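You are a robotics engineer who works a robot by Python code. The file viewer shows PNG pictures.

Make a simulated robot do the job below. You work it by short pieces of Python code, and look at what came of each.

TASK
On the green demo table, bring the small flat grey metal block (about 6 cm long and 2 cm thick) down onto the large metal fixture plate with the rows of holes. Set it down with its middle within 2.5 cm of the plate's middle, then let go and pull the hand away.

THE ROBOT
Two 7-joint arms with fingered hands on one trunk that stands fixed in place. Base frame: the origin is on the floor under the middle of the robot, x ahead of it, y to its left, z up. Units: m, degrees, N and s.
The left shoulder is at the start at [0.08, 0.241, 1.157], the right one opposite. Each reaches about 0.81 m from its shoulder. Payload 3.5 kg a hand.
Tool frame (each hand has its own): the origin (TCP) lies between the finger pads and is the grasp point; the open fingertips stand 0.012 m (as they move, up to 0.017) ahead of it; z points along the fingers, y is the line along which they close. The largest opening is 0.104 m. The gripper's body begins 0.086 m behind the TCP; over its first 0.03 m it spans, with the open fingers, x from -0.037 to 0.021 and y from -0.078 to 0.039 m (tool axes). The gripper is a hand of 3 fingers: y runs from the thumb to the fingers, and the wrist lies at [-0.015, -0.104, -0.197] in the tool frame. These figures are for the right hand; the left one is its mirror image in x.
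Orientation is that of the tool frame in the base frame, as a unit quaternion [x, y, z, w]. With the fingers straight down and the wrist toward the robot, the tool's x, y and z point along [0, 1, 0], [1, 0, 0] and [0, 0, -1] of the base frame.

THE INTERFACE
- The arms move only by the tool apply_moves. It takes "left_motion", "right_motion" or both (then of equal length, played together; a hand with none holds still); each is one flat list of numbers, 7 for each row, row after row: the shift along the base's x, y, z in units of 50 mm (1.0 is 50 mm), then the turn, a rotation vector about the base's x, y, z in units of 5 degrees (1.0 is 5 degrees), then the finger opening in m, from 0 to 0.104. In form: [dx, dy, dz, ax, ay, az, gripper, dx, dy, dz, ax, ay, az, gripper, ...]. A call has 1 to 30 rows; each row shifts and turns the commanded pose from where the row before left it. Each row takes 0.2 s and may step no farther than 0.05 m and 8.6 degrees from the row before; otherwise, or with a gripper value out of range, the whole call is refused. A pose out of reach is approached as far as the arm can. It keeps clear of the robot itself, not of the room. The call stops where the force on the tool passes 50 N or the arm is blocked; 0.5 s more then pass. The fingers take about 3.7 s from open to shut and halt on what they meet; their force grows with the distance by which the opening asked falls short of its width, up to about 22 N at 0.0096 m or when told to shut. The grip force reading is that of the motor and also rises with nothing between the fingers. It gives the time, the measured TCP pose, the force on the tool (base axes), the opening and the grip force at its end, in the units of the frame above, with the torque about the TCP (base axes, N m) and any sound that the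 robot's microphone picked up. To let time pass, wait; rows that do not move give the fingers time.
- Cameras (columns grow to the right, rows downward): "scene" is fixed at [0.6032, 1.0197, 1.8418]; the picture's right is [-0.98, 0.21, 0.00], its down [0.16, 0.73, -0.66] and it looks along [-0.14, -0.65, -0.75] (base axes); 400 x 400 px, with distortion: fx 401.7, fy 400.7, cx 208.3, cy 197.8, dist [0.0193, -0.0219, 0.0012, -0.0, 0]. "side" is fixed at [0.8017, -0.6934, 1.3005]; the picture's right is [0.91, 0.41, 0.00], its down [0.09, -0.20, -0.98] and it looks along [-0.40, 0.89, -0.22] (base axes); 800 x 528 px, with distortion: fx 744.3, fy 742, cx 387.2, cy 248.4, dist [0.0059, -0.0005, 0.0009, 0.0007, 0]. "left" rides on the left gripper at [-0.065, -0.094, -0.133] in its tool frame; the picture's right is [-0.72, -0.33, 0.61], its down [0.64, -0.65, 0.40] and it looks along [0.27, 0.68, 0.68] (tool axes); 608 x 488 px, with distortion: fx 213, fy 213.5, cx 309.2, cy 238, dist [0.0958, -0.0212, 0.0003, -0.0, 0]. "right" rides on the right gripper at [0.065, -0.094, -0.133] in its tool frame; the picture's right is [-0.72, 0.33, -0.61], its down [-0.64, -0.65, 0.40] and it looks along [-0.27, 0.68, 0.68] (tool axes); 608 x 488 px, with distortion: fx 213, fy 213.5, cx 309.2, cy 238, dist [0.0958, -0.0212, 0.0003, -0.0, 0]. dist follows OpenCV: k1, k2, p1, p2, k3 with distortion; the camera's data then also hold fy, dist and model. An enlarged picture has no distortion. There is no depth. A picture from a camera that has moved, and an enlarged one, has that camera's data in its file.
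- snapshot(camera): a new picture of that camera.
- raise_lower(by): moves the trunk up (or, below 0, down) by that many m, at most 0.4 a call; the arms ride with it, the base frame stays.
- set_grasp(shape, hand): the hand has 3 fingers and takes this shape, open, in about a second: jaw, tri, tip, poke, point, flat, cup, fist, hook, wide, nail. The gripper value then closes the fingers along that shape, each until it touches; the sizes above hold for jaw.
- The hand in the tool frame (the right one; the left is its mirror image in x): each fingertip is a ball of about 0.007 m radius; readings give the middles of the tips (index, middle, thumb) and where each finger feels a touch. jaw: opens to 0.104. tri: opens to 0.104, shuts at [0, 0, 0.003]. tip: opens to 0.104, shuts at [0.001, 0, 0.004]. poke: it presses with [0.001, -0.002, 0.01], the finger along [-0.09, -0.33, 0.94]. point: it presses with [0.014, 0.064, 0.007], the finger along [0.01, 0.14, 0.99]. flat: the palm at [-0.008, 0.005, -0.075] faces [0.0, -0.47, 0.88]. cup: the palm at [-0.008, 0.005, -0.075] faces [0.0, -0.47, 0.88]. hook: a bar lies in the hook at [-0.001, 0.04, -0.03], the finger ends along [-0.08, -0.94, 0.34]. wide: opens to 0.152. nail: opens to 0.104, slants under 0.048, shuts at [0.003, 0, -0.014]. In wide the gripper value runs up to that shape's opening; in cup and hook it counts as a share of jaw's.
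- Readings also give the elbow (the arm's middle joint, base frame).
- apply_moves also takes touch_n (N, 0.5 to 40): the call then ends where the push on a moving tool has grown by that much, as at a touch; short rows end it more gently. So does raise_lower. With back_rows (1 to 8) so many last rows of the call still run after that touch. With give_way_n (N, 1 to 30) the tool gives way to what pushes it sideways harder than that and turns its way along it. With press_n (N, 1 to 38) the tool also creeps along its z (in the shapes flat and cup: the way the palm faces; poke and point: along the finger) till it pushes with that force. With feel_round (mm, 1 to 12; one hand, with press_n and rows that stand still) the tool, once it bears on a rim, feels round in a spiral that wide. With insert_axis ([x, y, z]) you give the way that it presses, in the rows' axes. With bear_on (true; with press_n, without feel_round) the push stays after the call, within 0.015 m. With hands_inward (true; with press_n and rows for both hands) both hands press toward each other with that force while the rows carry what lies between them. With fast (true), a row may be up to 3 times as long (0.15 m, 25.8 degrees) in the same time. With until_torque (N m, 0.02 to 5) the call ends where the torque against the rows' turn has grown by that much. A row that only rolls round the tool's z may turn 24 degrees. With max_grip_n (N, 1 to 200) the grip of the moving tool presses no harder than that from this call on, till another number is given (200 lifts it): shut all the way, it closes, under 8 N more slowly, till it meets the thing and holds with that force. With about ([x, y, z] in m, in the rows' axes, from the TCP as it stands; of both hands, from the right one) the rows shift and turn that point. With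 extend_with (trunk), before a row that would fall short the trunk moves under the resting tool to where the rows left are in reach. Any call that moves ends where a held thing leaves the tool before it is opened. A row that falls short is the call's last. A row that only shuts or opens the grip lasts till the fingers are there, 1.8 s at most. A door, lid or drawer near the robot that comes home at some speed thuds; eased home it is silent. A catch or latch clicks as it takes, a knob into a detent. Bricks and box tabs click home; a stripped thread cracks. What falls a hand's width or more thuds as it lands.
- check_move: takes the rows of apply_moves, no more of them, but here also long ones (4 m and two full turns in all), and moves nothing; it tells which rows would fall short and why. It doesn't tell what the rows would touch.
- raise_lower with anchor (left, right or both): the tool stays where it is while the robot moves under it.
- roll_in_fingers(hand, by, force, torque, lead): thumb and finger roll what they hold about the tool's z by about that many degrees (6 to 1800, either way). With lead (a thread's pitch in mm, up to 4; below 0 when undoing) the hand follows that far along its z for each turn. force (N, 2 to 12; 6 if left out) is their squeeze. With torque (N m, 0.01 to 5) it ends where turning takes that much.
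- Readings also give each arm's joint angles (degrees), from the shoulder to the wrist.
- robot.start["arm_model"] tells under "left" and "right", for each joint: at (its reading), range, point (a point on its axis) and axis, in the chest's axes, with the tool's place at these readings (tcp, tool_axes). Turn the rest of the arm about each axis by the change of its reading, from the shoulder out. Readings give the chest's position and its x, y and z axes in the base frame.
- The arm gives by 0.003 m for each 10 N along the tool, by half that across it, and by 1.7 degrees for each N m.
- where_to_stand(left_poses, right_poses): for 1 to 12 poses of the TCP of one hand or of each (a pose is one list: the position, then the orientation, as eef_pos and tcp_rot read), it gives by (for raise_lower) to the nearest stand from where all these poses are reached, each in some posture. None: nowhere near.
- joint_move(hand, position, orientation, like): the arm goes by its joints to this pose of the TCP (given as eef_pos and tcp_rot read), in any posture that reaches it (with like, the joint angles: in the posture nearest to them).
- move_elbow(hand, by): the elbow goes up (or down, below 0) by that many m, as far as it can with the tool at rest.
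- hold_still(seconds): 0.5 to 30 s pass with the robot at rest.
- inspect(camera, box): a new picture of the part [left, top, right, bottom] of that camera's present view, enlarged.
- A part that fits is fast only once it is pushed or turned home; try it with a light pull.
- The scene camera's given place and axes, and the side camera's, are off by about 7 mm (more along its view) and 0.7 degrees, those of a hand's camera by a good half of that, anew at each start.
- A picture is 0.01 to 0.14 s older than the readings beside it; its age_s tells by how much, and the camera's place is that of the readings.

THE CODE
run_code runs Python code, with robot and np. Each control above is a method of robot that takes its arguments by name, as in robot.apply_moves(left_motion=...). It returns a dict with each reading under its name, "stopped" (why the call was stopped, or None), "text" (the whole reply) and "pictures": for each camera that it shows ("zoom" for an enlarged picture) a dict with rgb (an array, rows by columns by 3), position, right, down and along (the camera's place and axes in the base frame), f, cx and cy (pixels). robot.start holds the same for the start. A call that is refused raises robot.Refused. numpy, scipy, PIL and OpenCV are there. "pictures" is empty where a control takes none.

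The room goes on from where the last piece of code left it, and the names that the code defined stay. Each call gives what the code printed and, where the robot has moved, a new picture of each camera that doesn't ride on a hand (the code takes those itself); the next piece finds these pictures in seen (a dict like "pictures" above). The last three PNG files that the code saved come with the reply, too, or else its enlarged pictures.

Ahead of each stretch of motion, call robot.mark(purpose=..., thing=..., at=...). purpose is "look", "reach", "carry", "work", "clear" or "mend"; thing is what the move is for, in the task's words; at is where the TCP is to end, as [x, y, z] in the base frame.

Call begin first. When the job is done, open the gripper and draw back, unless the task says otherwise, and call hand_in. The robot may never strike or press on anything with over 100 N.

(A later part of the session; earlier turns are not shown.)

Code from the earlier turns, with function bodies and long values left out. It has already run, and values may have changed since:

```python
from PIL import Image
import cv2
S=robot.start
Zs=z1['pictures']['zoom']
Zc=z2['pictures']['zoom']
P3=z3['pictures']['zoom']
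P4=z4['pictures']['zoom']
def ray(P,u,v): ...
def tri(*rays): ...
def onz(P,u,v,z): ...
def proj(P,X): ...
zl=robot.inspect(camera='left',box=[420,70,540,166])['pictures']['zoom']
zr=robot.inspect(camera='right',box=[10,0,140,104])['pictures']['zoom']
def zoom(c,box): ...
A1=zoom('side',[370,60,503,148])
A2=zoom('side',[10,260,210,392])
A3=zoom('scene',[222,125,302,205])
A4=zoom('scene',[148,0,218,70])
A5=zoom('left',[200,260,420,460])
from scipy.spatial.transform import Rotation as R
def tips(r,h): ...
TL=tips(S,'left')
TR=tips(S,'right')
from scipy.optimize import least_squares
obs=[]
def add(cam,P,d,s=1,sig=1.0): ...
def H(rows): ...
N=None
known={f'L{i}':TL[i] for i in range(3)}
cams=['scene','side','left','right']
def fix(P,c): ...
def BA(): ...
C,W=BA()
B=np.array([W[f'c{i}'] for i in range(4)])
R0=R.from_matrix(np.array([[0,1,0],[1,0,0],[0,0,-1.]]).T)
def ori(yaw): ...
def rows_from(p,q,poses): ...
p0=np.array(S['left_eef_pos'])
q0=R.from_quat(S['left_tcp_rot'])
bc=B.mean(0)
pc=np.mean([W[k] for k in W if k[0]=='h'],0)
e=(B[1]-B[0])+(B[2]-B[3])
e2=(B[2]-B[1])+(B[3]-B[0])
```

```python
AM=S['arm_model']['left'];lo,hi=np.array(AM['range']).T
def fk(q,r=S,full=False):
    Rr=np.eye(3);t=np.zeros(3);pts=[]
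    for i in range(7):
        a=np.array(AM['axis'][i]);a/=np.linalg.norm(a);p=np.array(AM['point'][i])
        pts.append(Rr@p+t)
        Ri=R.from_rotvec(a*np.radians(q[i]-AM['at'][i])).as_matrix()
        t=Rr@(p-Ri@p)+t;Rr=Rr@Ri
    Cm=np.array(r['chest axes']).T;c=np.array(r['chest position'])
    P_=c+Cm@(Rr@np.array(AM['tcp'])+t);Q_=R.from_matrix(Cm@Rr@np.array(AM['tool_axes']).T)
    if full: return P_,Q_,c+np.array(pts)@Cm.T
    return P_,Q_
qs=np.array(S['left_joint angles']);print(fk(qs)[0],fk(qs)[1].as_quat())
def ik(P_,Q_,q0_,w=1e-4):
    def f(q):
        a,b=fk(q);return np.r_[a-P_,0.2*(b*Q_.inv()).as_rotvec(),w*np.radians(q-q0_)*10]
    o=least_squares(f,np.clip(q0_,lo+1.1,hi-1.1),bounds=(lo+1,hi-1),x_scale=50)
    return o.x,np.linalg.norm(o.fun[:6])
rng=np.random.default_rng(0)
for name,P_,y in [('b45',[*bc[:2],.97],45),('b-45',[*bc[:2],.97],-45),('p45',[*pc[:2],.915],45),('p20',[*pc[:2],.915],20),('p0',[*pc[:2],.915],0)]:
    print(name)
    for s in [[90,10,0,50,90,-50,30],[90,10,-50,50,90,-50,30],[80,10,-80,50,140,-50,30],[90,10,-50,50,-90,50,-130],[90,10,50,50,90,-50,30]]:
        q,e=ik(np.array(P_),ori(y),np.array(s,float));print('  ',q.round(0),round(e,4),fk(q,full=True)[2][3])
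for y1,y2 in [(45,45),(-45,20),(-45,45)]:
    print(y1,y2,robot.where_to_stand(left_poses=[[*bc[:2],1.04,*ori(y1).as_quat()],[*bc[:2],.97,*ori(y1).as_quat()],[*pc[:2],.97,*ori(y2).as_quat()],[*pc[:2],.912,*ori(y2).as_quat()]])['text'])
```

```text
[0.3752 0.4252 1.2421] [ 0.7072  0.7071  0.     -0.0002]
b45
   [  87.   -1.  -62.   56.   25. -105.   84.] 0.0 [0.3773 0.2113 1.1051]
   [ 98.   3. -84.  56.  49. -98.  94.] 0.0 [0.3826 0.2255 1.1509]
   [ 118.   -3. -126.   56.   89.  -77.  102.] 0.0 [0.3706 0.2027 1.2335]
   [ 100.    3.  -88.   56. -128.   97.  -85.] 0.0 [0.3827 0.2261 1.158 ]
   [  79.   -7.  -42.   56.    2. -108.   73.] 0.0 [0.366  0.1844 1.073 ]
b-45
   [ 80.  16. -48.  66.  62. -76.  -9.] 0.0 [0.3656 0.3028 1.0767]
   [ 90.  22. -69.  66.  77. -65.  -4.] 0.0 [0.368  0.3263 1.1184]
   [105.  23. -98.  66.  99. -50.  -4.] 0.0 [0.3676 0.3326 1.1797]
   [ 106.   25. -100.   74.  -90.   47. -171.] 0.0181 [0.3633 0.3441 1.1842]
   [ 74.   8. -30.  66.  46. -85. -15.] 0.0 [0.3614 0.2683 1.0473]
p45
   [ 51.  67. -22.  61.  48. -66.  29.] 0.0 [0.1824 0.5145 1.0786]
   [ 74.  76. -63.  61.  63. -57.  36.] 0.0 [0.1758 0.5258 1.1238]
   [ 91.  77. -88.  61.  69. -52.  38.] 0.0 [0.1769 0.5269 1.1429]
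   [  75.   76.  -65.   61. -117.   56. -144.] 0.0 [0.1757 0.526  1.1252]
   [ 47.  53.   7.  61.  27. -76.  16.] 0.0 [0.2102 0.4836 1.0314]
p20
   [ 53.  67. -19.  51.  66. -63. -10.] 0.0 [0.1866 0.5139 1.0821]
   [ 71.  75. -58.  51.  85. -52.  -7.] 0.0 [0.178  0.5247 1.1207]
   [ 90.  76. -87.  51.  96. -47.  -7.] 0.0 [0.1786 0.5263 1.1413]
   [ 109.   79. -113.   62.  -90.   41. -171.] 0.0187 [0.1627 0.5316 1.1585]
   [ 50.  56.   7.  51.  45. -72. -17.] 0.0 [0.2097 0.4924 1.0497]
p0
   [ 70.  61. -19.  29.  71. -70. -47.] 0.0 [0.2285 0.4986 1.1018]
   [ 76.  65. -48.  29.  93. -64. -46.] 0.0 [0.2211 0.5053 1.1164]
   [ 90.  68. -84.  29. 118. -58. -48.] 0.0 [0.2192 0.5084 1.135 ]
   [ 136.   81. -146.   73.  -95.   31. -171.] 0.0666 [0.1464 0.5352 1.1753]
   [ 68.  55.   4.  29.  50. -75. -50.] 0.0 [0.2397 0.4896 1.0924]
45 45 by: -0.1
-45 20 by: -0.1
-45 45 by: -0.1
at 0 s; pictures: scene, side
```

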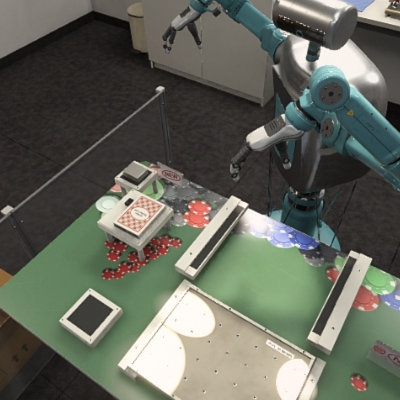

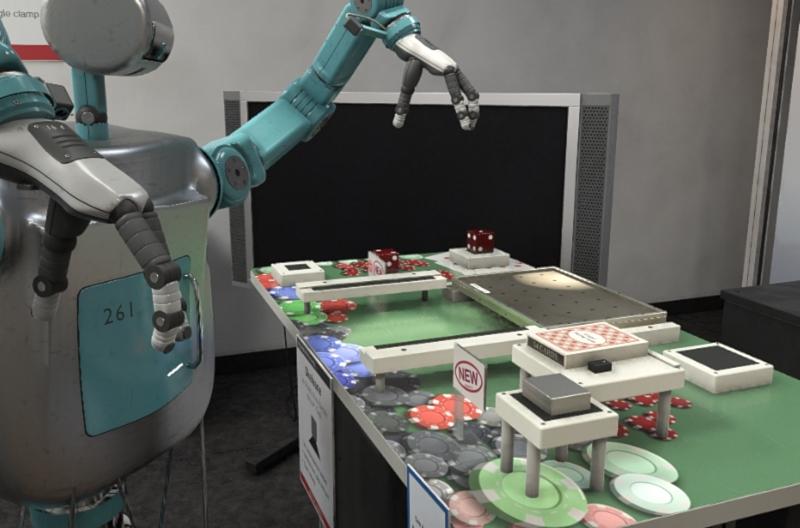

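```python
for nm,P_,y in [('bh45',[*bc[:2],1.04],45),('b45',[*bc[:2],.97],45),('bh-45',[*bc[:2],1.04],-45),('b-45',[*bc[:2],.97],-45),('ph45',[*pc[:2],.97],45),('p45',[*pc[:2],.914],45),('p60',[*pc[:2],.914],60),('p75',[*pc[:2],.914],75),('p90',[*pc[:2],.914],90),('p30',[*pc[:2],.914],30)]:
    print(nm,robot.where_to_stand(left_poses=[[*P_,*ori(y).as_quat()]])['text'])
for y,s in [(45,[100,0,-90,55,55,-95,95]),(45,[87,0,-60,55,25,-105,85]),(-45,[80,16,-48,66,62,-76,-9]),(-45,[90,22,-69,66,77,-65,-4])]:
    q,e=ik(np.array([*bc[:2],1.05]),ori(y),np.array(s,float));print(y,q.round(0),e)
    for t in np.linspace(0,1,11):
        a,b,pp=fk(qs+(q-qs)*t,full=True);print('  ',a,b.apply([0,0,1]).round(2),pp[3])
print(robot.check_move(left_motion=rows_from(p0,q0,[([*pc[:2],1.0],ori(45),.08),([*pc[:2],.914],ori(45),.08)]))['text'])
```

```text
bh45 by: -0.1
b45 by: -0.1
bh-45 by: -0.1
b-45 by: -0.2
ph45 by: -0.1
p45 by: -0.1
p60 by: -0.2
p75 by: -0.2
p90 by: -0.2
p30 by: -0.1
45 [ 109.    1.  -87.   52.   58. -100.   90.] 1.4599235124487912e-06
   [0.3752 0.4252 1.2421] [-0.  0. -1.] [0.0783 0.5264 1.2555]
   [0.3968 0.4631 1.1986] [-0.01 -0.25 -0.97] [0.0897 0.5396 1.2013]
   [0.4284 0.474  1.1443] [-0.03 -0.47 -0.88] [0.1164 0.5409 1.1515]
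   [0.4684 0.4555 1.0895] [-0.08 -0.61 -0.79] [0.1557 0.5301 1.1113]
   [0.511  0.4107 1.0429] [-0.15 -0.7  -0.7 ] [0.2032 0.5076 1.0848]
   [0.5498 0.3474 1.009 ] [-0.23 -0.71 -0.66] [0.2537 0.4745 1.0742]
   [0.5804 0.2767 0.9889] [-0.3  -0.67 -0.68] [0.3013 0.4324 1.0797]
   [0.6026 0.2094 0.9813] [-0.34 -0.57 -0.75] [0.3409 0.3834 1.0995]
   [0.6202 0.1537 0.9864] [-0.31 -0.42 -0.85] [0.3683 0.3297 1.1301]
   [0.6377 0.1126 1.0073] [-0.2  -0.22 -0.95] [0.381  0.2737 1.167 ]
   [0.6565 0.0832 1.05  ] [ 0. -0. -1.] [0.3782 0.2175 1.2051]
45 [  96.   -3.  -59.   52.   27. -110.   79.] 1.9320562259992715e-06
   [0.3752 0.4252 1.2421] [-0.  0. -1.] [0.0783 0.5264 1.2555]
   [0.3973 0.4737 1.2038] [ 0.02 -0.21 -0.98] [0.0905 0.5397 1.2002]
   [0.4274 0.4982 1.1505] [ 0.02 -0.38 -0.92] [0.1163 0.5408 1.1485]
   [0.4658 0.4944 1.0926] [-0.01 -0.52 -0.85] [0.1536 0.5295 1.105 ]
   [0.5089 0.4629 1.04  ] [-0.06 -0.6  -0.8 ] [0.1988 0.5063 1.0734]
   [0.5515 0.4093 1.    ] [-0.13 -0.63 -0.76] [0.2474 0.472  1.0561]
   [0.5884 0.342  0.9763] [-0.2  -0.61 -0.77] [0.2943 0.4283 1.0537]
   [0.6171 0.2701 0.9697] [-0.24 -0.52 -0.82] [0.3346 0.377  1.0653]
   [0.6373 0.201  0.9798] [-0.24 -0.38 -0.89] [0.3642 0.3205 1.0884]
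   [0.6504 0.1387 1.0063] [-0.16 -0.2  -0.97] [0.38   0.261  1.1192]
   [0.6565 0.0832 1.05  ] [ 0. -0. -1.] [0.3805 0.2012 1.1532]
-45 [ 89.  14. -46.  62.  64. -83.  -8.] 1.8738393152492654e-06
   [0.3752 0.4252 1.2421] [-0.  0. -1.] [0.0783 0.5264 1.2555]
   [0.3955 0.4599 1.2148] [ 0.04 -0.13 -0.99] [0.0874 0.5385 1.2087]
   [0.4228 0.479  1.1782] [ 0.06 -0.25 -0.97] [0.107  0.5418 1.1642]
   [0.4571 0.4789 1.1378] [ 0.05 -0.34 -0.94] [0.1359 0.5363 1.125 ]
   [0.4969 0.4584 1.0994] [ 0.03 -0.4  -0.91] [0.1722 0.522  1.094 ]
   [0.5384 0.4188 1.0675] [-0.01 -0.43 -0.9 ] [0.213  0.4993 1.0729]
   [0.5777 0.3633 1.0452] [-0.06 -0.43 -0.9 ] [0.2553 0.469  1.0629]
   [0.6107 0.2967 1.0333] [-0.1  -0.37 -0.92] [0.2957 0.432  1.0642]
   [0.635  0.2244 1.0313] [-0.11 -0.28 -0.95] [0.3311 0.3895 1.0758]
   [0.6499 0.1519 1.0373] [-0.08 -0.15 -0.98] [0.3587 0.3429 1.0962]
   [0.6565 0.0832 1.05  ] [ 0. -0. -1.] [0.3764 0.2935 1.123 ]
-45 [ 98.  20. -67.  62.  81. -73.  -5.] 2.1575634062766388e-06
   [0.3752 0.4252 1.2421] [-0.  0. -1.] [0.0783 0.5264 1.2555]
   [0.3962 0.4547 1.2124] [ 0.03 -0.15 -0.99] [0.0862 0.5381 1.2108]
   [0.4248 0.4675 1.1754] [ 0.04 -0.29 -0.96] [0.1052 0.5418 1.1686]
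   [0.4605 0.4609 1.1365] [ 0.03 -0.39 -0.92] [0.1341 0.5373 1.1323]
   [0.5008 0.4344 1.1009] [-0.   -0.46 -0.89] [0.1706 0.5246 1.1047]
   [0.5415 0.3901 1.0724] [-0.05 -0.49 -0.87] [0.2118 0.5042 1.0876]
   [0.5785 0.3323 1.0528] [-0.09 -0.47 -0.88] [0.2542 0.4767 1.0821]
   [0.6085 0.2667 1.0421] [-0.13 -0.41 -0.9 ] [0.2945 0.4431 1.0882]
   [0.6305 0.1998 1.0387] [-0.13 -0.31 -0.94] [0.3293 0.4044 1.1046]
   [0.6455 0.1372 1.0414] [-0.09 -0.17 -0.98] [0.3562 0.3619 1.1295]
   [0.6565 0.0832 1.05  ] [ 0. -0. -1.] [0.3731 0.3169 1.1603]
every row is in reach
left fingertips at the last pose, as now bent (base frame): [[0.565, 0.727, 0.911], [0.554, 0.74, 0.91], [0.478, 0.648, 0.912]]
at 0 s; pictures: scene, side
```

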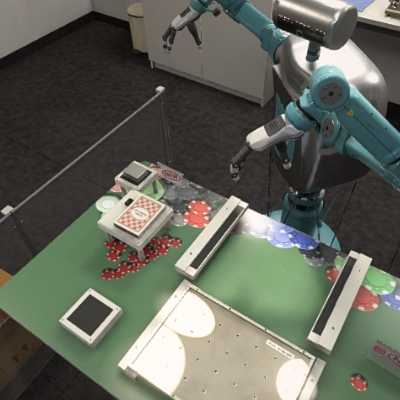

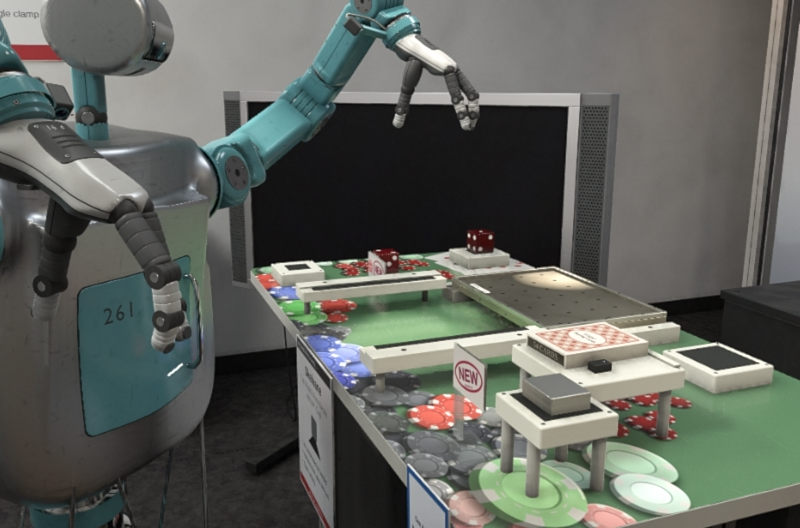

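```python
from math import comb
def bez(ctrl,t):
    n=len(ctrl)-1;return sum(comb(n,i)*(1-t)**(n-i)*t**i*np.array(c,float) for i,c in enumerate(ctrl))
def path(ctrl,qa,qb,g,n,ease=.25,rot_end=1.0):
    ts=np.linspace(0,1,400);pp=np.array([bez(ctrl,t) for t in ts]);L=np.r_[0,np.cumsum(np.linalg.norm(np.diff(pp,axis=0),axis=1))]
    m=(np.arange(n)+.5)/n;v=np.minimum(1,np.minimum(m,1-m)/ease+.1);s=np.cumsum(v)/v.sum()
    rv=(qb*qa.inv()).as_rotvec()
    return [(bez(ctrl,np.interp(x*L[-1],L,ts)),R.from_rotvec(rv*min(1,x/rot_end))*qa,g) for x in s]
hov=np.array([*bc[:2],1.03])
for y in (45,-45):
    for c1 in ([.42,.42,1.10],[.40,.43,1.02],[.5,.42,1.05],[.55,.42,1.12],[.38,.35,1.05]):
        ps=path([p0,c1,[hov[0]-.02,hov[1]+.02,1.11],hov],q0,ori(y),.08,20)+[([*bc[:2],.969],ori(y),.08)]
        print(y,c1,robot.check_move(left_motion=rows_from(p0,q0,ps))['text'].split('\n')[0])
```

```text
45 [0.42, 0.42, 1.1] left hand would fall short: row 14, 15, 16, 17, 18, 19, 20, 21 (row 14: joint 1, 2 at its end (1 is at the shoulder); short by 0.024 m and 2.0 degrees; another posture of the arm reaches the last pose; with extend_with the robot looks for a place from which the rows are in reach)
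45 [0.4, 0.43, 1.02] left hand would fall short: row 14, 15, 16, 17, 18, 19, 20, 21 (row 14: joint 2 at its end (1 is at the shoulder); short by 0.012 m and 1.0 degrees; another posture of the arm reaches the last pose; with extend_with the robot looks for a place from which the rows are in reach)
45 [0.5, 0.42, 1.05] left hand would fall short: row 14, 15, 16, 17, 18, 19, 20, 21 (row 14: joint 2 at its end (1 is at the shoulder); short by 0.019 m and 1.0 degrees; another posture of the arm reaches the last pose; with extend_with the robot looks for a place from which the rows are in reach)
45 [0.55, 0.42, 1.12] left hand would fall short: row 14, 15, 16, 17, 18, 19, 20, 21 (row 14: joint 2 at its end (1 is at the shoulder); short by 0.031 m and 3.0 degrees; another posture of the arm reaches the last pose; with extend_with the robot looks for a place from which the rows are in reach)
45 [0.38, 0.35, 1.05] left hand would fall short: row 14, 15, 16, 17, 18, 19, 20, 21 (row 14: joint 2 at its end (1 is at the shoulder); short by 0.022 m and 2.0 degrees; another posture of the arm reaches the last pose; with extend_with the robot looks for a place from which the rows are in reach)
-45 [0.42, 0.42, 1.1] left hand would fall short: row 16, 17, 18, 19, 20, 21 (row 16: joint 1, 2 at its end (1 is at the shoulder); short by 0.006 m and 1.0 degrees; another posture of the arm reaches the last pose; with extend_with the robot looks for a place from which the rows are in reach)
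-45 [0.4, 0.43, 1.02] left hand would fall short: row 17, 18, 19, 20, 21 (row 17: joint 1, 2 at its end (1 is at the shoulder); short by 0.025 m and 2.0 degrees; another posture of the arm reaches the last pose; with extend_with the robot looks for a place from which the rows are in reach)
-45 [0.5, 0.42, 1.05] left hand would fall short: row 16, 17, 18, 19, 20, 21 (row 16: joint 1, 2 at its end (1 is at the shoulder); short by 0.005 m and 0.0 degrees; another posture of the arm reaches the last pose; with extend_with the robot looks for a place from which the rows are in reach)
-45 [0.55, 0.42, 1.12] left hand would fall short: row 16, 17, 18, 19, 20, 21 (row 16: joint 1, 2 at its end (1 is at the shoulder); short by 0.015 m and 1.0 degrees; another posture of the arm reaches the last pose; with extend_with the robot looks for a place from which the rows are in reach)
-45 [0.38, 0.35, 1.05] left hand would fall short: row 17, 18, 19, 20, 21 (row 17: joint 1, 2 at its end (1 is at the shoulder); short by 0.029 m and 3.0 degrees; another posture of the arm reaches the last pose; with extend_with the robot looks for a place from which the rows are in reach)
at 0 s; pictures: scene, side
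```

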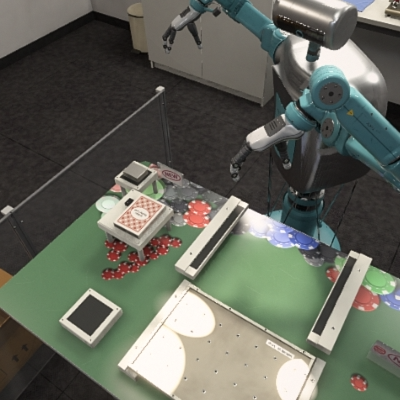

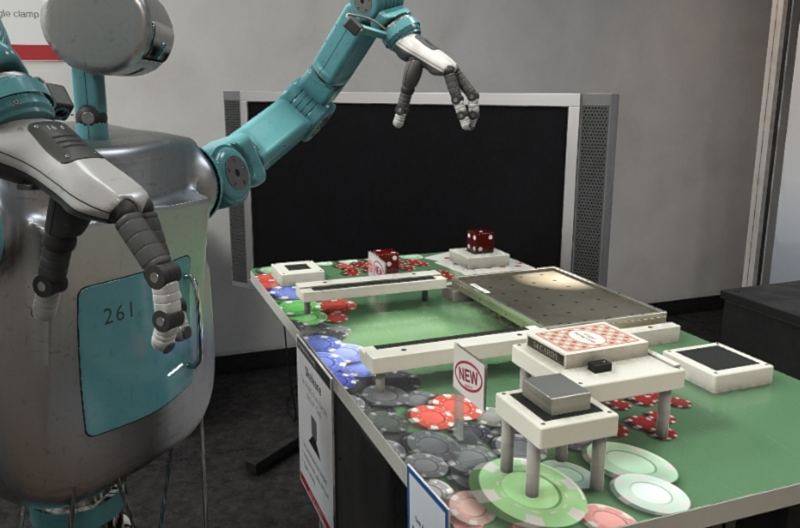

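```python
for P_,y in [([.50,.32,1.20],10),([.54,.26,1.17],20),([.58,.19,1.15],25),([.62,.13,1.13],35),([.6565,.083,1.12],45)]:
    for s in ([80,30,-30,90,50,-100,50],[100,30,-60,90,60,-95,70],[120,30,-90,90,80,-85,80],[135,30,-110,90,90,-75,80]):
        q,e=ik(np.array(P_),ori(y),np.array(s,float))
        tr=[fk(qs+(q-qs)*t) for t in np.linspace(0,1,21)];pp=np.array([a for a,b in tr])
        d=(np.array(P_)-p0);d/=np.linalg.norm(d)
        print(P_,y,q.round(0),round(e,4),'dev',np.linalg.norm(np.cross(pp-p0,d),axis=1).max().round(3),'zmin',pp[:,2].min().round(3),'extra',(np.linalg.norm(np.diff(pp,axis=0),axis=1).sum()-np.linalg.norm(pp[-1]-pp[0])).round(3),'tilt',round(max(np.degrees(np.arccos(min(1,-b.apply([0,0,1])[2]))) for a,b in tr)))
```

```text
[0.5, 0.32, 1.2] 10 [ 106.   53.  -48.  104.   71. -114.   47.] 0.0 dev 0.085 zmin 1.156 extra 0.109 tilt 15
[0.5, 0.32, 1.2] 10 [ 109.   55.  -52.  104.   73. -111.   48.] 0.0 dev 0.083 zmin 1.157 extra 0.105 tilt 15
[0.5, 0.32, 1.2] 10 [132.  60. -84. 104.  84. -97.  51.] 0.0 dev 0.073 zmin 1.16 extra 0.09 tilt 19
[0.5, 0.32, 1.2] 10 [ 150.   59. -107.  104.   91.  -88.   52.] 0.0 dev 0.067 zmin 1.16 extra 0.094 tilt 22
[0.54, 0.26, 1.17] 20 [ 107.   43.  -58.  101.   64. -114.   63.] 0.0 dev 0.107 zmin 1.122 extra 0.122 tilt 20
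[0.54, 0.26, 1.17] 20 [ 108.   43.  -60.  101.   65. -113.   64.] 0.0 dev 0.105 zmin 1.123 extra 0.12 tilt 21
[0.54, 0.26, 1.17] 20 [130.  48. -90. 101.  79. -97.  69.] 0.0 dev 0.087 zmin 1.131 extra 0.095 tilt 25
[0.54, 0.26, 1.17] 20 [ 146.   46. -112.  101.   88.  -85.   70.] 0.0 dev 0.076 zmin 1.135 extra 0.103 tilt 29
[0.58, 0.19, 1.15] 25 [ 107.   29.  -63.   90.   56. -114.   71.] 0.0 dev 0.133 zmin 1.092 extra 0.146 tilt 27
[0.58, 0.19, 1.15] 25 [ 108.   30.  -65.   90.   58. -112.   72.] 0.0 dev 0.129 zmin 1.094 extra 0.142 tilt 28
[0.58, 0.19, 1.15] 25 [128.  33. -93.  90.  77. -96.  79.] 0.0 dev 0.104 zmin 1.107 extra 0.108 tilt 33
[0.58, 0.19, 1.15] 25 [ 141.   30. -113.   90.   88.  -83.   80.] 0.0 dev 0.089 zmin 1.114 extra 0.116 tilt 38
[0.62, 0.13, 1.13] 35 [ 106.   13.  -65.   72.   47. -114.   77.] 0.0 dev 0.166 zmin 1.054 extra 0.187 tilt 35
[0.62, 0.13, 1.13] 35 [ 109.   14.  -70.   72.   52. -112.   79.] 0.0 dev 0.159 zmin 1.058 extra 0.177 tilt 36
[0.62, 0.13, 1.13] 35 [124.  16. -96.  72.  75. -97.  86.] 0.0 dev 0.129 zmin 1.072 extra 0.14 tilt 43
[0.62, 0.13, 1.13] 35 [ 135.   13. -114.   72.   90.  -86.   88.] 0.0 dev 0.111 zmin 1.076 extra 0.146 tilt 48
[0.6565, 0.083, 1.12] 45 [ 105.   -7.  -53.   42.   25. -111.   72.] 0.0 dev 0.223 zmin 1.011 extra 0.283 tilt 43
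[0.6565, 0.083, 1.12] 45 [ 112.   -4.  -74.   42.   48. -106.   79.] 0.0 dev 0.198 zmin 1.016 extra 0.24 tilt 48
[0.6565, 0.083, 1.12] 45 [121.  -3. -98.  42.  74. -98.  84.] 0.0 dev 0.17 zmin 1.018 extra 0.214 tilt 55
[0.6565, 0.083, 1.12] 45 [ 127.   -5. -114.   42.   90.  -91.   85.] 0.0 dev 0.156 zmin 1.014 extra 0.216 tilt 59
at 0 s; pictures: none, as the robot has not moved
```

```python
def show(r,h='left'):
    print('stopped',r['stopped'],'t',r['clock'])
    for k in r:
        if k.startswith(h) or k.startswith('chest p'): print(' ',k,r[k])
def cur(r): return np.array(r['left_eef_pos']),R.from_quat(r['left_tcp_rot'])
robot.mark(purpose='reach',thing='small flat grey metal block',at=[float(bc[0]),float(bc[1]),0.97])
r=robot.joint_move(hand='left',position=[.54,.26,1.17],orientation=[float(x) for x in ori(20).as_quat()],like=[130,48,-90,101,79,-97,69])
show(r)
p,q=cur(r)
hov=np.array([*bc[:2],1.02])
ps=path([p,[.60,.17,1.14],[hov[0],hov[1],1.11],hov],q,ori(45),.078,11,rot_end=.9)
print(robot.check_move(left_motion=rows_from(p,q,ps+[([*bc[:2],.969],ori(45),.078),([*bc[:2],1.06],ori(45),.078),([.6,.4,1.06],ori(45),.078),([*pc[:2],1.0],ori(45),.078),([*pc[:2],.912],ori(45),.078)]))['text'])
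```

```text
stopped None t 3.8
  left_eef_pos [0.5398, 0.2598, 1.1696]
  left_tcp_rot [0.575, 0.818, 0.001, -0.002]
  left_ft_force [-0.5, 0.1, -0.6]
  left_wrist_torque [-0.01, 0.0, 0.02]
  left_width 0.1036
  left_grasp_force 0.1
  left_shape jaw
  left_fingertips [[-0.0062, 0.0578, 0.0023], [0.0111, 0.0596, 0.0042], [-0.0003, -0.0589, 0.002]]
  left_joint angles [127.3, 47.5, -86.1, 100.8, 77.5, -98.9, 68.7]
  left_elbow [0.2804, 0.4465, 1.261]
  chest position [0.0603, -0.0004, 1.1593]
every row is in reach
left fingertips at the last pose, as now bent (base frame): [[0.566, 0.728, 0.909], [0.555, 0.74, 0.908], [0.479, 0.649, 0.91]]
at 4 s; pictures: scene, side
```

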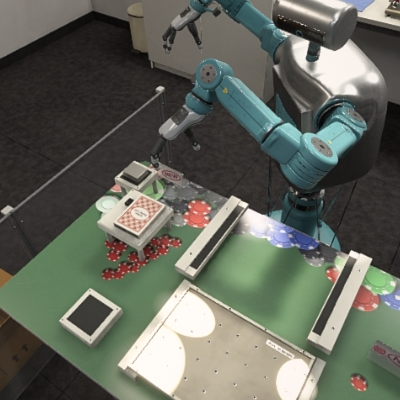

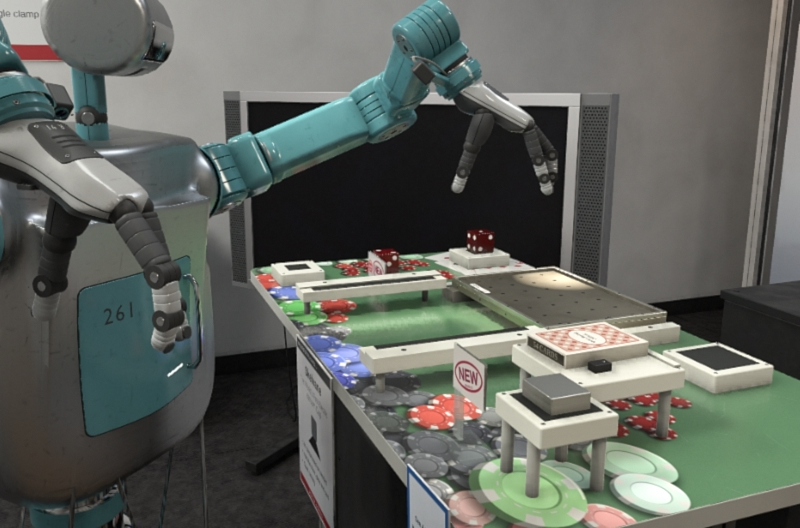

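```python
def zoom_at(cam,P,X,w):
    u,v=proj(fix(P,C[cam]),X)[0];Hh,Ww=P['rgb'].shape[:2];h=w*Hh/Ww
    l=int(np.clip(u-w/2,0,Ww-w));t=int(np.clip(v-h/2,0,Hh-h))
    return zoom(cam,[l,t,int(l+w),int(t+h)])
def draw(cam,P,X,name,s=1):
    im=cv2.resize(P['rgb'],None,fx=s,fy=s,interpolation=cv2.INTER_CUBIC)
    for u,v in proj(fix(P,C[cam]),np.array(X)): cv2.circle(im,(int(round(u*s)),int(round(v*s))),4,(255,0,0),1)
    Image.fromarray(im).save(name)
L1=robot.snapshot(camera='left')['pictures']['left'];ZL1=zoom_at('left',L1,bc,140)
draw('left',ZL1,B,'z0.png')
r=robot.apply_moves(left_motion=rows_from(p,q,ps));show(r)
L2=robot.snapshot(camera='left')['pictures']['left'];ZL2=zoom_at('left',L2,bc+[0,0,.01],260)
draw('left',ZL2,np.r_[B,tips(r,'left')],'z1.png',2)
ZS2=zoom_at('side',S['pictures']['side'],bc+[0,0,.025],220)
draw('side',ZS2,np.r_[B,tips(r,'left')],'z2.png')
```

```text
stopped None t 6.3
  left_eef_pos [0.6589, 0.0836, 1.0182]
  left_tcp_rot [0.382, 0.924, -0.001, 0.003]
  left_ft_force [-0.4, 0.4, -0.3]
  left_wrist_torque [0.02, -0.01, -0.01]
  left_width 0.0769
  left_grasp_force 0.0
  left_shape jaw
  left_fingertips [[-0.0055, 0.0461, 0.0035], [0.0114, 0.0462, 0.0045], [-0.0004, -0.0469, 0.0029]]
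  left_joint angles [109.7, 1.8, -96.9, 53.9, 65.1, -94.3, 95.2]
  left_elbow [0.378, 0.2182, 1.2099]
  left joints allow a turn about the tool's z of [120.0, -20.0]
  chest position [0.0604, -0.0002, 1.1599]
at 6 s; pictures: scene, side, z0.png, z1.png, z2.png
```

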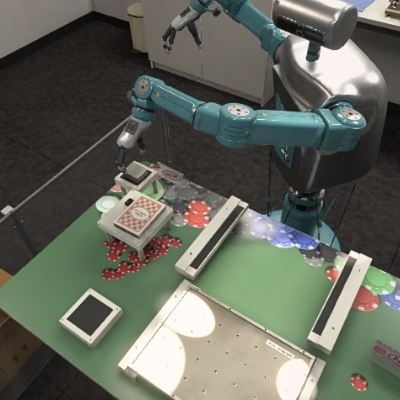

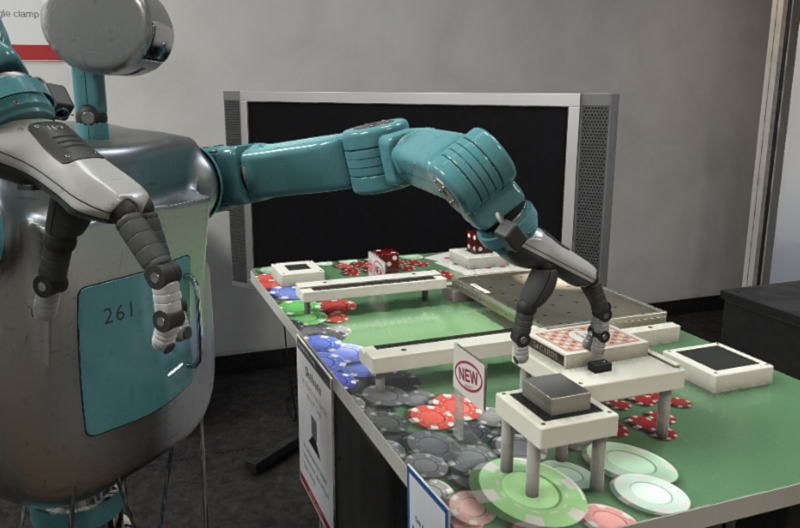

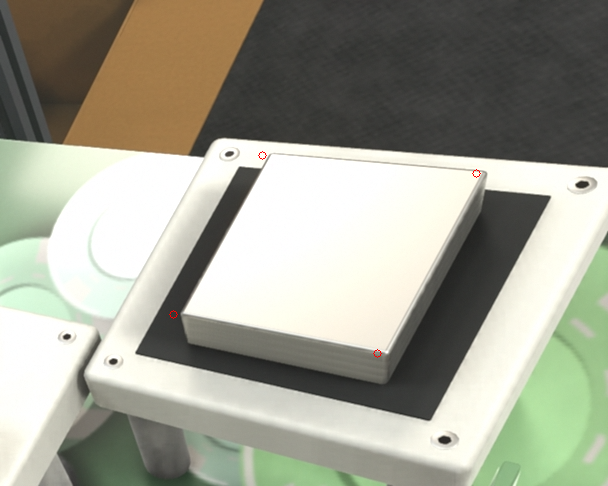

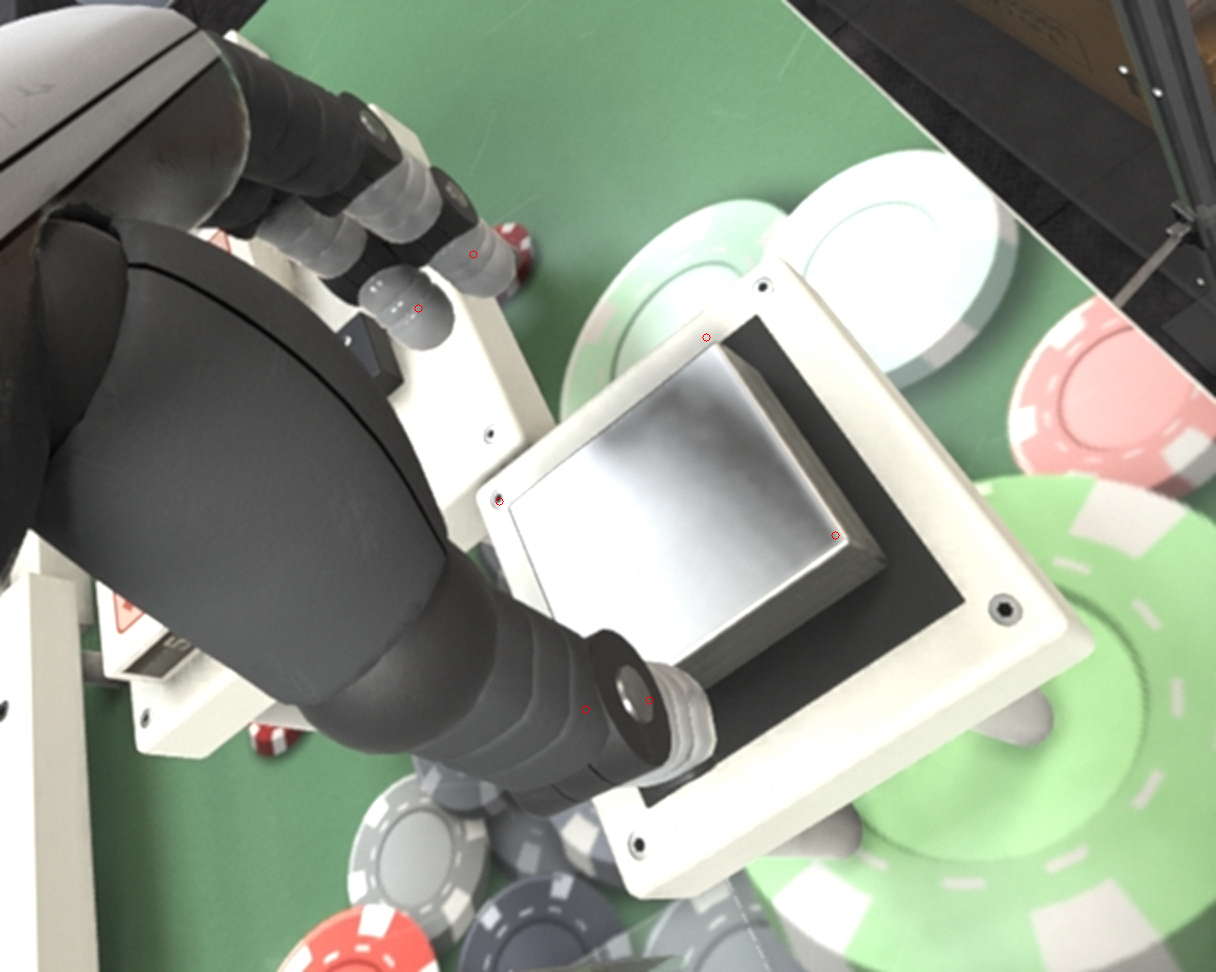

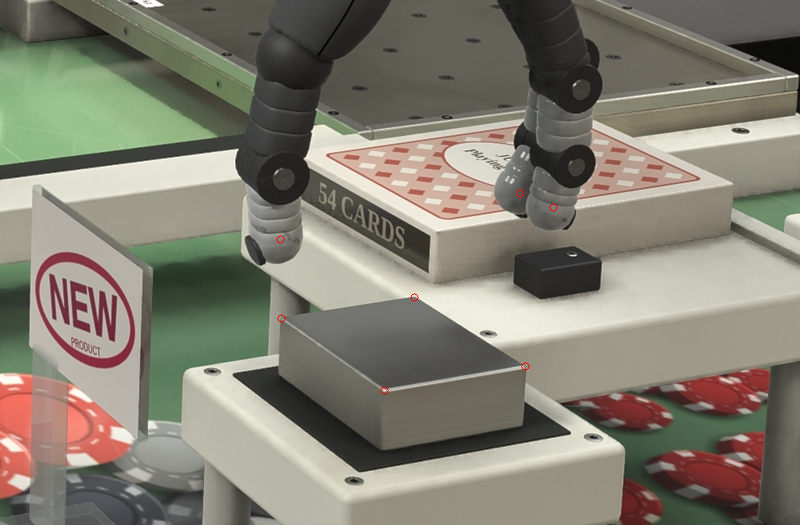

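```python
sn=robot.snapshot(camera='left');print(sn.keys());print(sn['text'][:600])
print(L2['position'],ZL2['position'],sn['pictures']['left']['position'])
add('left',ZL1,dict(c0=(487,172),c1=(270,154),c2=(182,315),c3=(388,353),s0=(582,185),s1=(229,154),s2=(444,439),s3=(113,361),t=(66,337),b3=(386,383)),1,1.5)
add('left',ZL2,dict(c0=(849,541),c1=(717,343),c2=(508,508),s0=(1005,609),s1=(763,287),s2=(639,845),t=(489,434),b0=(886,564)),2,1.5)
rr=sn if 'left_eef_pos' in sn else r
T2=tips(rr,'left');known.update({f'M{i}':T2[i] for i in range(3)})
add('side',ZS2,dict(M2=(277,240),M0=(552,206),M1=(518,192)),1,4)
obs[:]=[o for o in obs if o[2][0]!='g']
C,W=BA()
for k in C: print(k,C[k][:3],np.degrees(C[k][3:]))
for k in W:
    if k[0]!='h': print(k,W[k])
B=np.array([W[f'c{i}'] for i in range(4)]);bc=B.mean(0);pc=np.mean([W[k] for k in W if k[0]=='h'],0);print(bc,pc)
```

```text
dict_keys(['stopped', 'text', 'taken', 'pictures'])
taken
[ 0.6375 -0.0288  1.1513] [ 0.6375 -0.0288  1.1513] [ 0.6375 -0.0288  1.1513]
rms 0.6649275631714702 max 4.1371281488540035
scene [-0.0165  0.0007 -0.007 ] [ 0.7107 -0.1873  0.168 ]
side [-0.0004 -0.0014 -0.0047] [0.1941 0.1325 0.2572]
left [-0.0031  0.0036 -0.0007] [-0.0774  0.5681  0.0961]
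right [0.0013 0.0008 0.0018] [-0.1182  0.1546  0.0751]
b0 [0.6594 0.0442 0.9555]
b3 [0.6179 0.0855 0.9553]
c0 [0.659  0.0442 0.9745]
c1 [0.6938 0.0788 0.9739]
c2 [0.6523 0.1207 0.9736]
c3 [0.6178 0.0857 0.9741]
n0 [0.579  0.0754 0.988 ]
n1 [0.5143 0.1544 0.9803]
p0 [0.5587 0.4767 0.9066]
p1 [0.7343 0.6545 0.9042]
p2 [0.4851 0.9018 0.9056]
p3 [0.3087 0.7275 0.9052]
s0 [0.6555 0.0237 0.9541]
s1 [0.7143 0.0823 0.9536]
s2 [0.5973 0.0823 0.954 ]
s3 [0.6563 0.1407 0.9531]
t [0.6717 0.1495 0.9534]
[0.6557 0.0823 0.974 ] [0.5215 0.6896 0.8983]
at 6 s; pictures: none, as the robot has not moved
```

```python
p,q=cur(r)
g=np.array([bc[0],bc[1],.9695])
robot.mark(purpose='reach',thing='small flat grey metal block',at=[float(x) for x in g])
r=robot.apply_moves(left_motion=rows_from(p,ori(45),path([p,g],ori(45),ori(45),.078,5)),touch_n=4);show(r)
ZS2=zoom_at('side',S['pictures']['side'],bc+[0,0,.0],160)
draw('side',ZS2,np.r_[B,tips(r,'left')],'z2.png')
```

```text
stopped None t 8.6
  left_eef_pos [0.6539, 0.0806, 0.9717]
  left_tcp_rot [0.382, 0.924, -0.001, 0.003]
  left_ft_force [0.1, -0.2, -0.3]
  left_wrist_torque [-0.01, 0.01, 0.02]
  left_width 0.0769
  left_grasp_force 0.0
  left_shape jaw
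  left_fingertips [[-0.0055, 0.0461, 0.0035], [0.0114, 0.0462, 0.0045], [-0.0004, -0.0469, 0.0029]]
  left_joint angles [105.0, 2.7, -97.9, 56.9, 62.2, -92.1, 99.3]
  left_elbow [0.3805, 0.2265, 1.1802]
  left joints allow a turn about the tool's z of [120.0, -20.0]
  chest position [0.0603, -0.0004, 1.1599]
at 9 s; pictures: scene, side, z2.png
```

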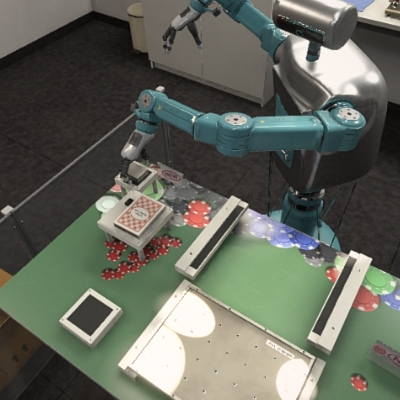

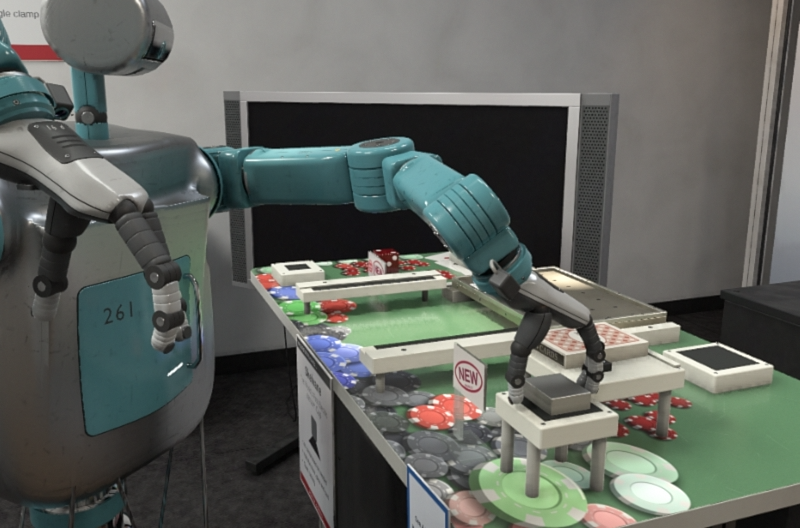

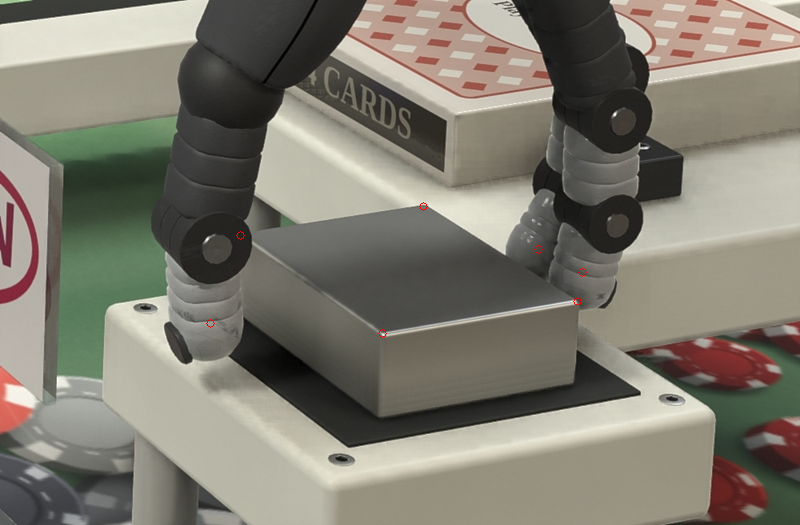

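```python
r=robot.apply_moves(left_motion=[.018,.017,-.022,0,0,0,.06, .018,.017,-.022,0,0,0,.05, 0,0,0,0,0,0,0.0]);show(r)
print(r['text'][:300])
ZS2=zoom_at('side',S['pictures']['side'],bc+[0,0,.0],160)
draw('side',ZS2,np.r_[B,tips(r,'left')],'z2.png')
L3=robot.snapshot(camera='left')['pictures']['left'];ZL3=zoom_at('left',L3,bc,260)
draw('left',ZL3,np.r_[B,tips(r,'left')],'z1.png',1)
```

```text
stopped None t 10.6
  left_eef_pos [0.6561, 0.0823, 0.9705]
  left_tcp_rot [0.382, 0.924, -0.001, 0.004]
  left_ft_force [0.9, -0.3, 0.1]
  left_wrist_torque [-0.01, -0.01, 0.0]
  left_width 0.0412
  left_grasp_force 21.9
  left_shape jaw
  left_fingertips [[-0.0061, 0.0278, 0.0041], [0.0104, 0.0286, 0.0034], [-0.0005, -0.0301, 0.0023]]
  left_touch [[-0.0055, 0.0239, 0.0045], [0.0112, 0.0237, 0.004], [0.0, -0.0254, 0.0037]]
  left_joint angles [104.8, 2.8, -98.0, 56.7, 62.0, -91.7, 99.1]
  left_elbow [0.3816, 0.226, 1.181]
  left joints allow a turn about the tool's z of [120.0, -20.0]
  chest position [0.0603, -0.0004, 1.1599]
clock: 10.6
left_eef_pos: [0.6561, 0.0823, 0.9705]
left_tcp_rot: [0.382, 0.924, -0.001, 0.004]
left_ft_force: [0.9, -0.3, 0.1]
left_wrist_torque: [-0.01, -0.01, 0.0]
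left_width: 0.0412
left_grasp_force: 21.9
left_shape: jaw
left_fingertips: [[-0.0061, 0.0278, 0.0041], [0.0104, 0.0286, 0.0034], [-0.0
at 11 s; pictures: scene, side, z2.png, z1.png
```

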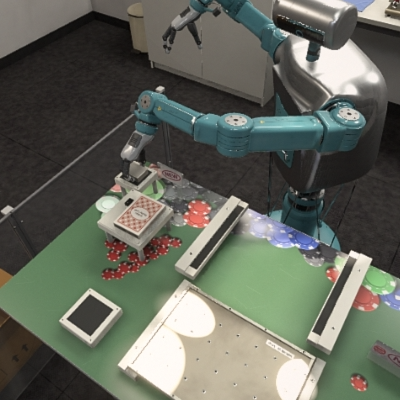

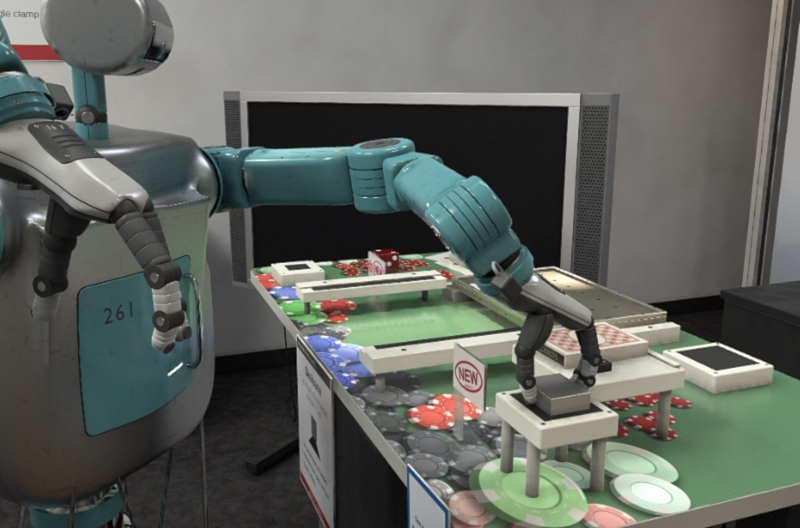

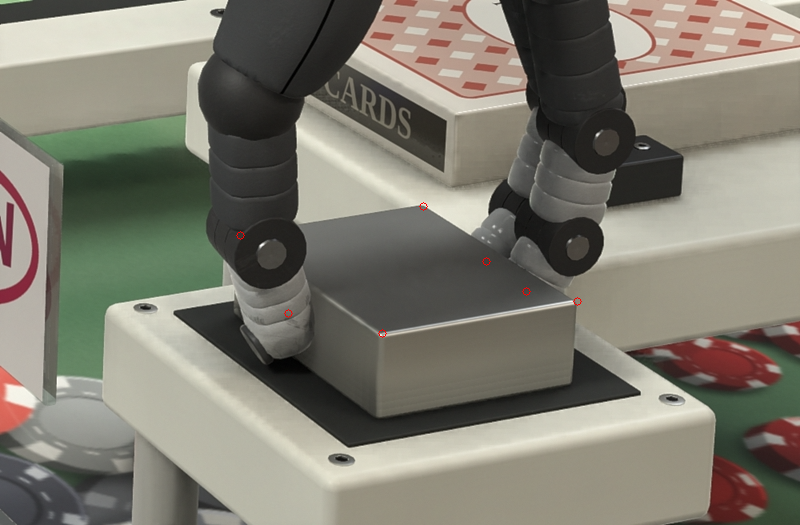

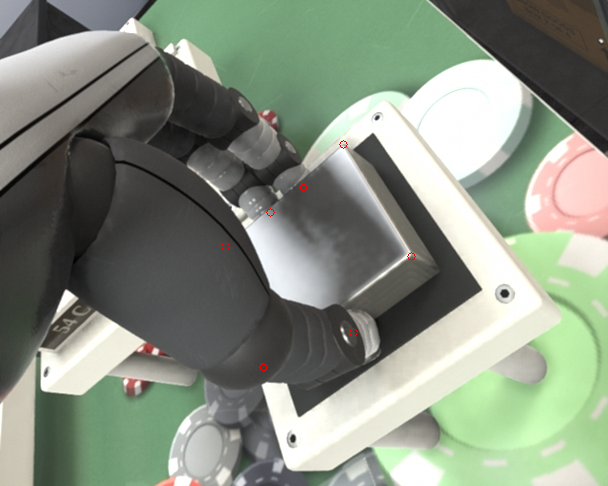

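```python
robot.mark(purpose='carry',thing='small flat grey metal block',at=[float(pc[0]),float(pc[1]),float(pc[2]+.0155)])
p,q=cur(r);Q=ori(45)
r=robot.apply_moves(left_motion=rows_from(p,Q,path([p,p+[0,0,.05]],Q,Q,0.0,4,ease=.4)));show(r)
ZS2=zoom_at('side',S['pictures']['side'],bc+[0,0,.04],160)
draw('side',ZS2,np.r_[B+cur(r)[0]-p,tips(r,'left')],'z2.png')
Boff=B-p
p,q=cur(r)
ph=np.array([pc[0],pc[1],pc[2]+.0155+.025])
ps=path([p,[p[0]-.005,p[1]+.03,1.09],[.58,.42,1.05],[ph[0],ph[1]-.005,1.05],ph],Q,Q,0.0,22,ease=.3)
print(np.array([a for a,b,c in ps]))
print(robot.check_move(left_motion=rows_from(p,Q,ps+[(ph-[0,0,.035],Q,0.)]))['text'])
```

```text
stopped None t 11.7
  left_eef_pos [0.656, 0.0845, 1.0183]
  left_tcp_rot [0.382, 0.924, -0.002, 0.003]
  left_ft_force [-0.2, -0.8, -1.6]
  left_wrist_torque [0.01, 0.04, 0.03]
  left_width 0.0413
  left_grasp_force 22.4
  left_shape jaw
  left_fingertips [[-0.0061, 0.0278, 0.0041], [0.0104, 0.0286, 0.0034], [-0.0005, -0.0301, 0.0023]]
  left_touch [[-0.0054, 0.024, 0.004], [0.0112, 0.0239, 0.0042], [0.0003, -0.0258, 0.0027]]
  left_joint angles [109.8, 2.6, -96.9, 55.7, 65.3, -94.6, 96.1]
  left_elbow [0.3773, 0.225, 1.2078]
  left joints allow a turn about the tool's z of [120.0, -20.0]
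  chest position [0.0605, -0.0003, 1.1599]
[[0.6554 0.088  1.0244]
 [0.6534 0.0975 1.0333]
 [0.6498 0.1143 1.0419]
 [0.6445 0.1381 1.0487]
 [0.6378 0.1685 1.0537]
 [0.6295 0.205  1.0568]
 [0.6207 0.2443 1.0581]
 [0.6118 0.2836 1.0579]
 [0.6029 0.3228 1.0567]
 [0.594  0.362  1.0545]
 [0.5852 0.4012 1.0515]
 [0.5764 0.4403 1.0475]
 [0.5676 0.4793 1.0426]
 [0.5589 0.5182 1.0365]
 [0.5503 0.5567 1.0287]
 [0.5418 0.5948 1.0186]
 [0.5342 0.6293 1.0059]
 [0.5283 0.6564 0.9911]
 [0.5243 0.6752 0.9746]
 [0.5222 0.6853 0.9584]
 [0.5215 0.6889 0.9458]
 [0.5215 0.6896 0.9388]]
every row is in reach
left fingertips at the last pose, as now bent (base frame): [[0.545, 0.705, 0.901], [0.533, 0.717, 0.901], [0.5, 0.668, 0.902]]
at 12 s; pictures: scene, side, z2.png
```

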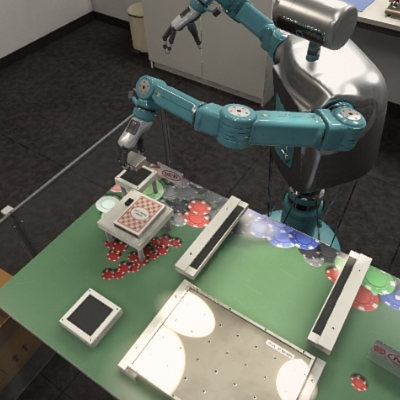

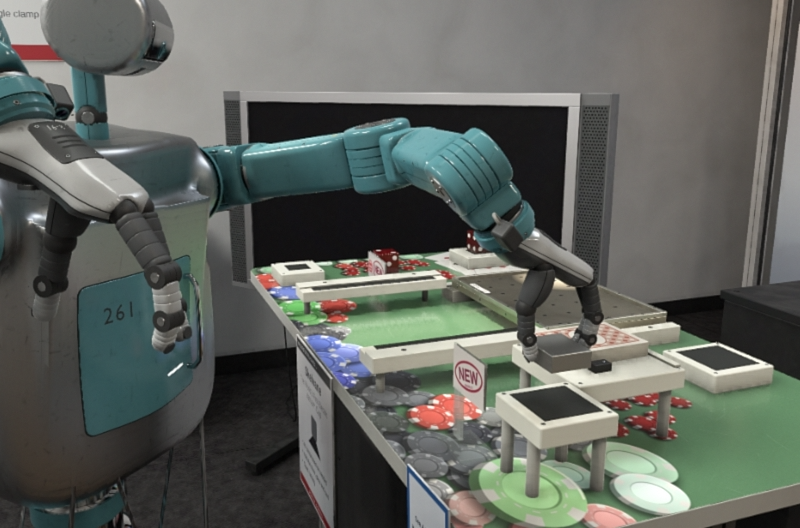

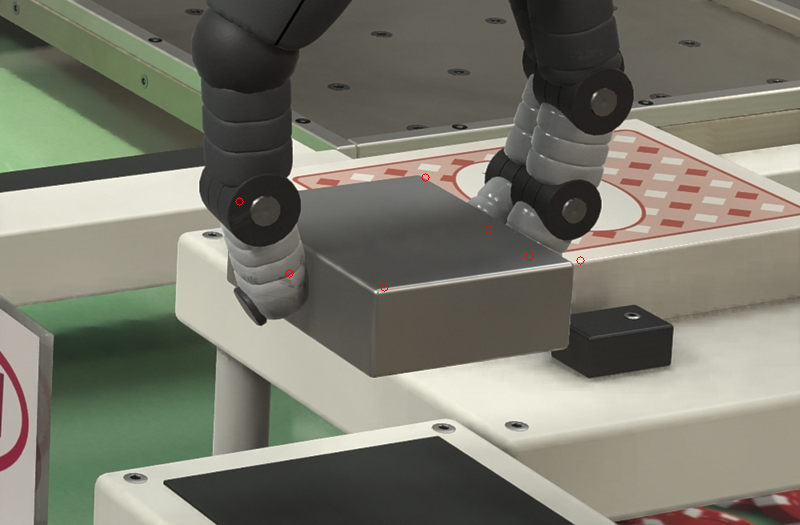

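```python
pcmd=np.array([.6555,.0827,1.0202])
ps=path([pcmd,[pcmd[0]-.005,pcmd[1]+.03,1.09],[.58,.42,1.05],[ph[0],ph[1]-.005,1.05],ph],Q,Q,0.0,22,ease=.3)
r=robot.apply_moves(left_motion=rows_from(pcmd,Q,ps));show(r)
p,q=cur(r)
Hs=np.array([W[k] for k in W if k[0]=='h'])
ZS2=zoom_at('side',S['pictures']['side'],pc+[0,0,.02],160)
draw('side',ZS2,np.r_[Boff+p,Hs,[pc]],'z2.png')
L4=robot.snapshot(camera='left')['pictures']['left']
draw('left',L4,np.r_[Boff+p,Hs,[pc]],'z1.png',2)
```

```text
stopped None t 16.5
  left_eef_pos [0.522, 0.6907, 0.9389]
  left_tcp_rot [0.383, 0.924, 0.001, 0.002]
  left_ft_force [-0.1, -0.3, -1.4]
  left_wrist_torque [0.03, -0.01, 0.0]
  left_width 0.0405
  left_grasp_force 22.0
  left_shape jaw
  left_fingertips [[-0.0063, 0.0289, 0.0047], [0.0104, 0.0286, 0.0034], [-0.0009, -0.0304, 0.0023]]
  left_touch [[-0.0051, 0.0246, 0.0039], [0.0104, 0.0246, 0.0043], [0.0002, -0.0243, 0.0037]]
  left_joint angles [105.0, 77.0, -102.0, 62.4, 72.2, -53.3, 38.5]
  left_elbow [0.1752, 0.531, 1.1624]
  left joints allow a turn about the tool's z of [50.0, -60.0]
  chest position [0.0605, -0.0002, 1.1597]
at 17 s; pictures: scene, side, z2.png, z1.png
```

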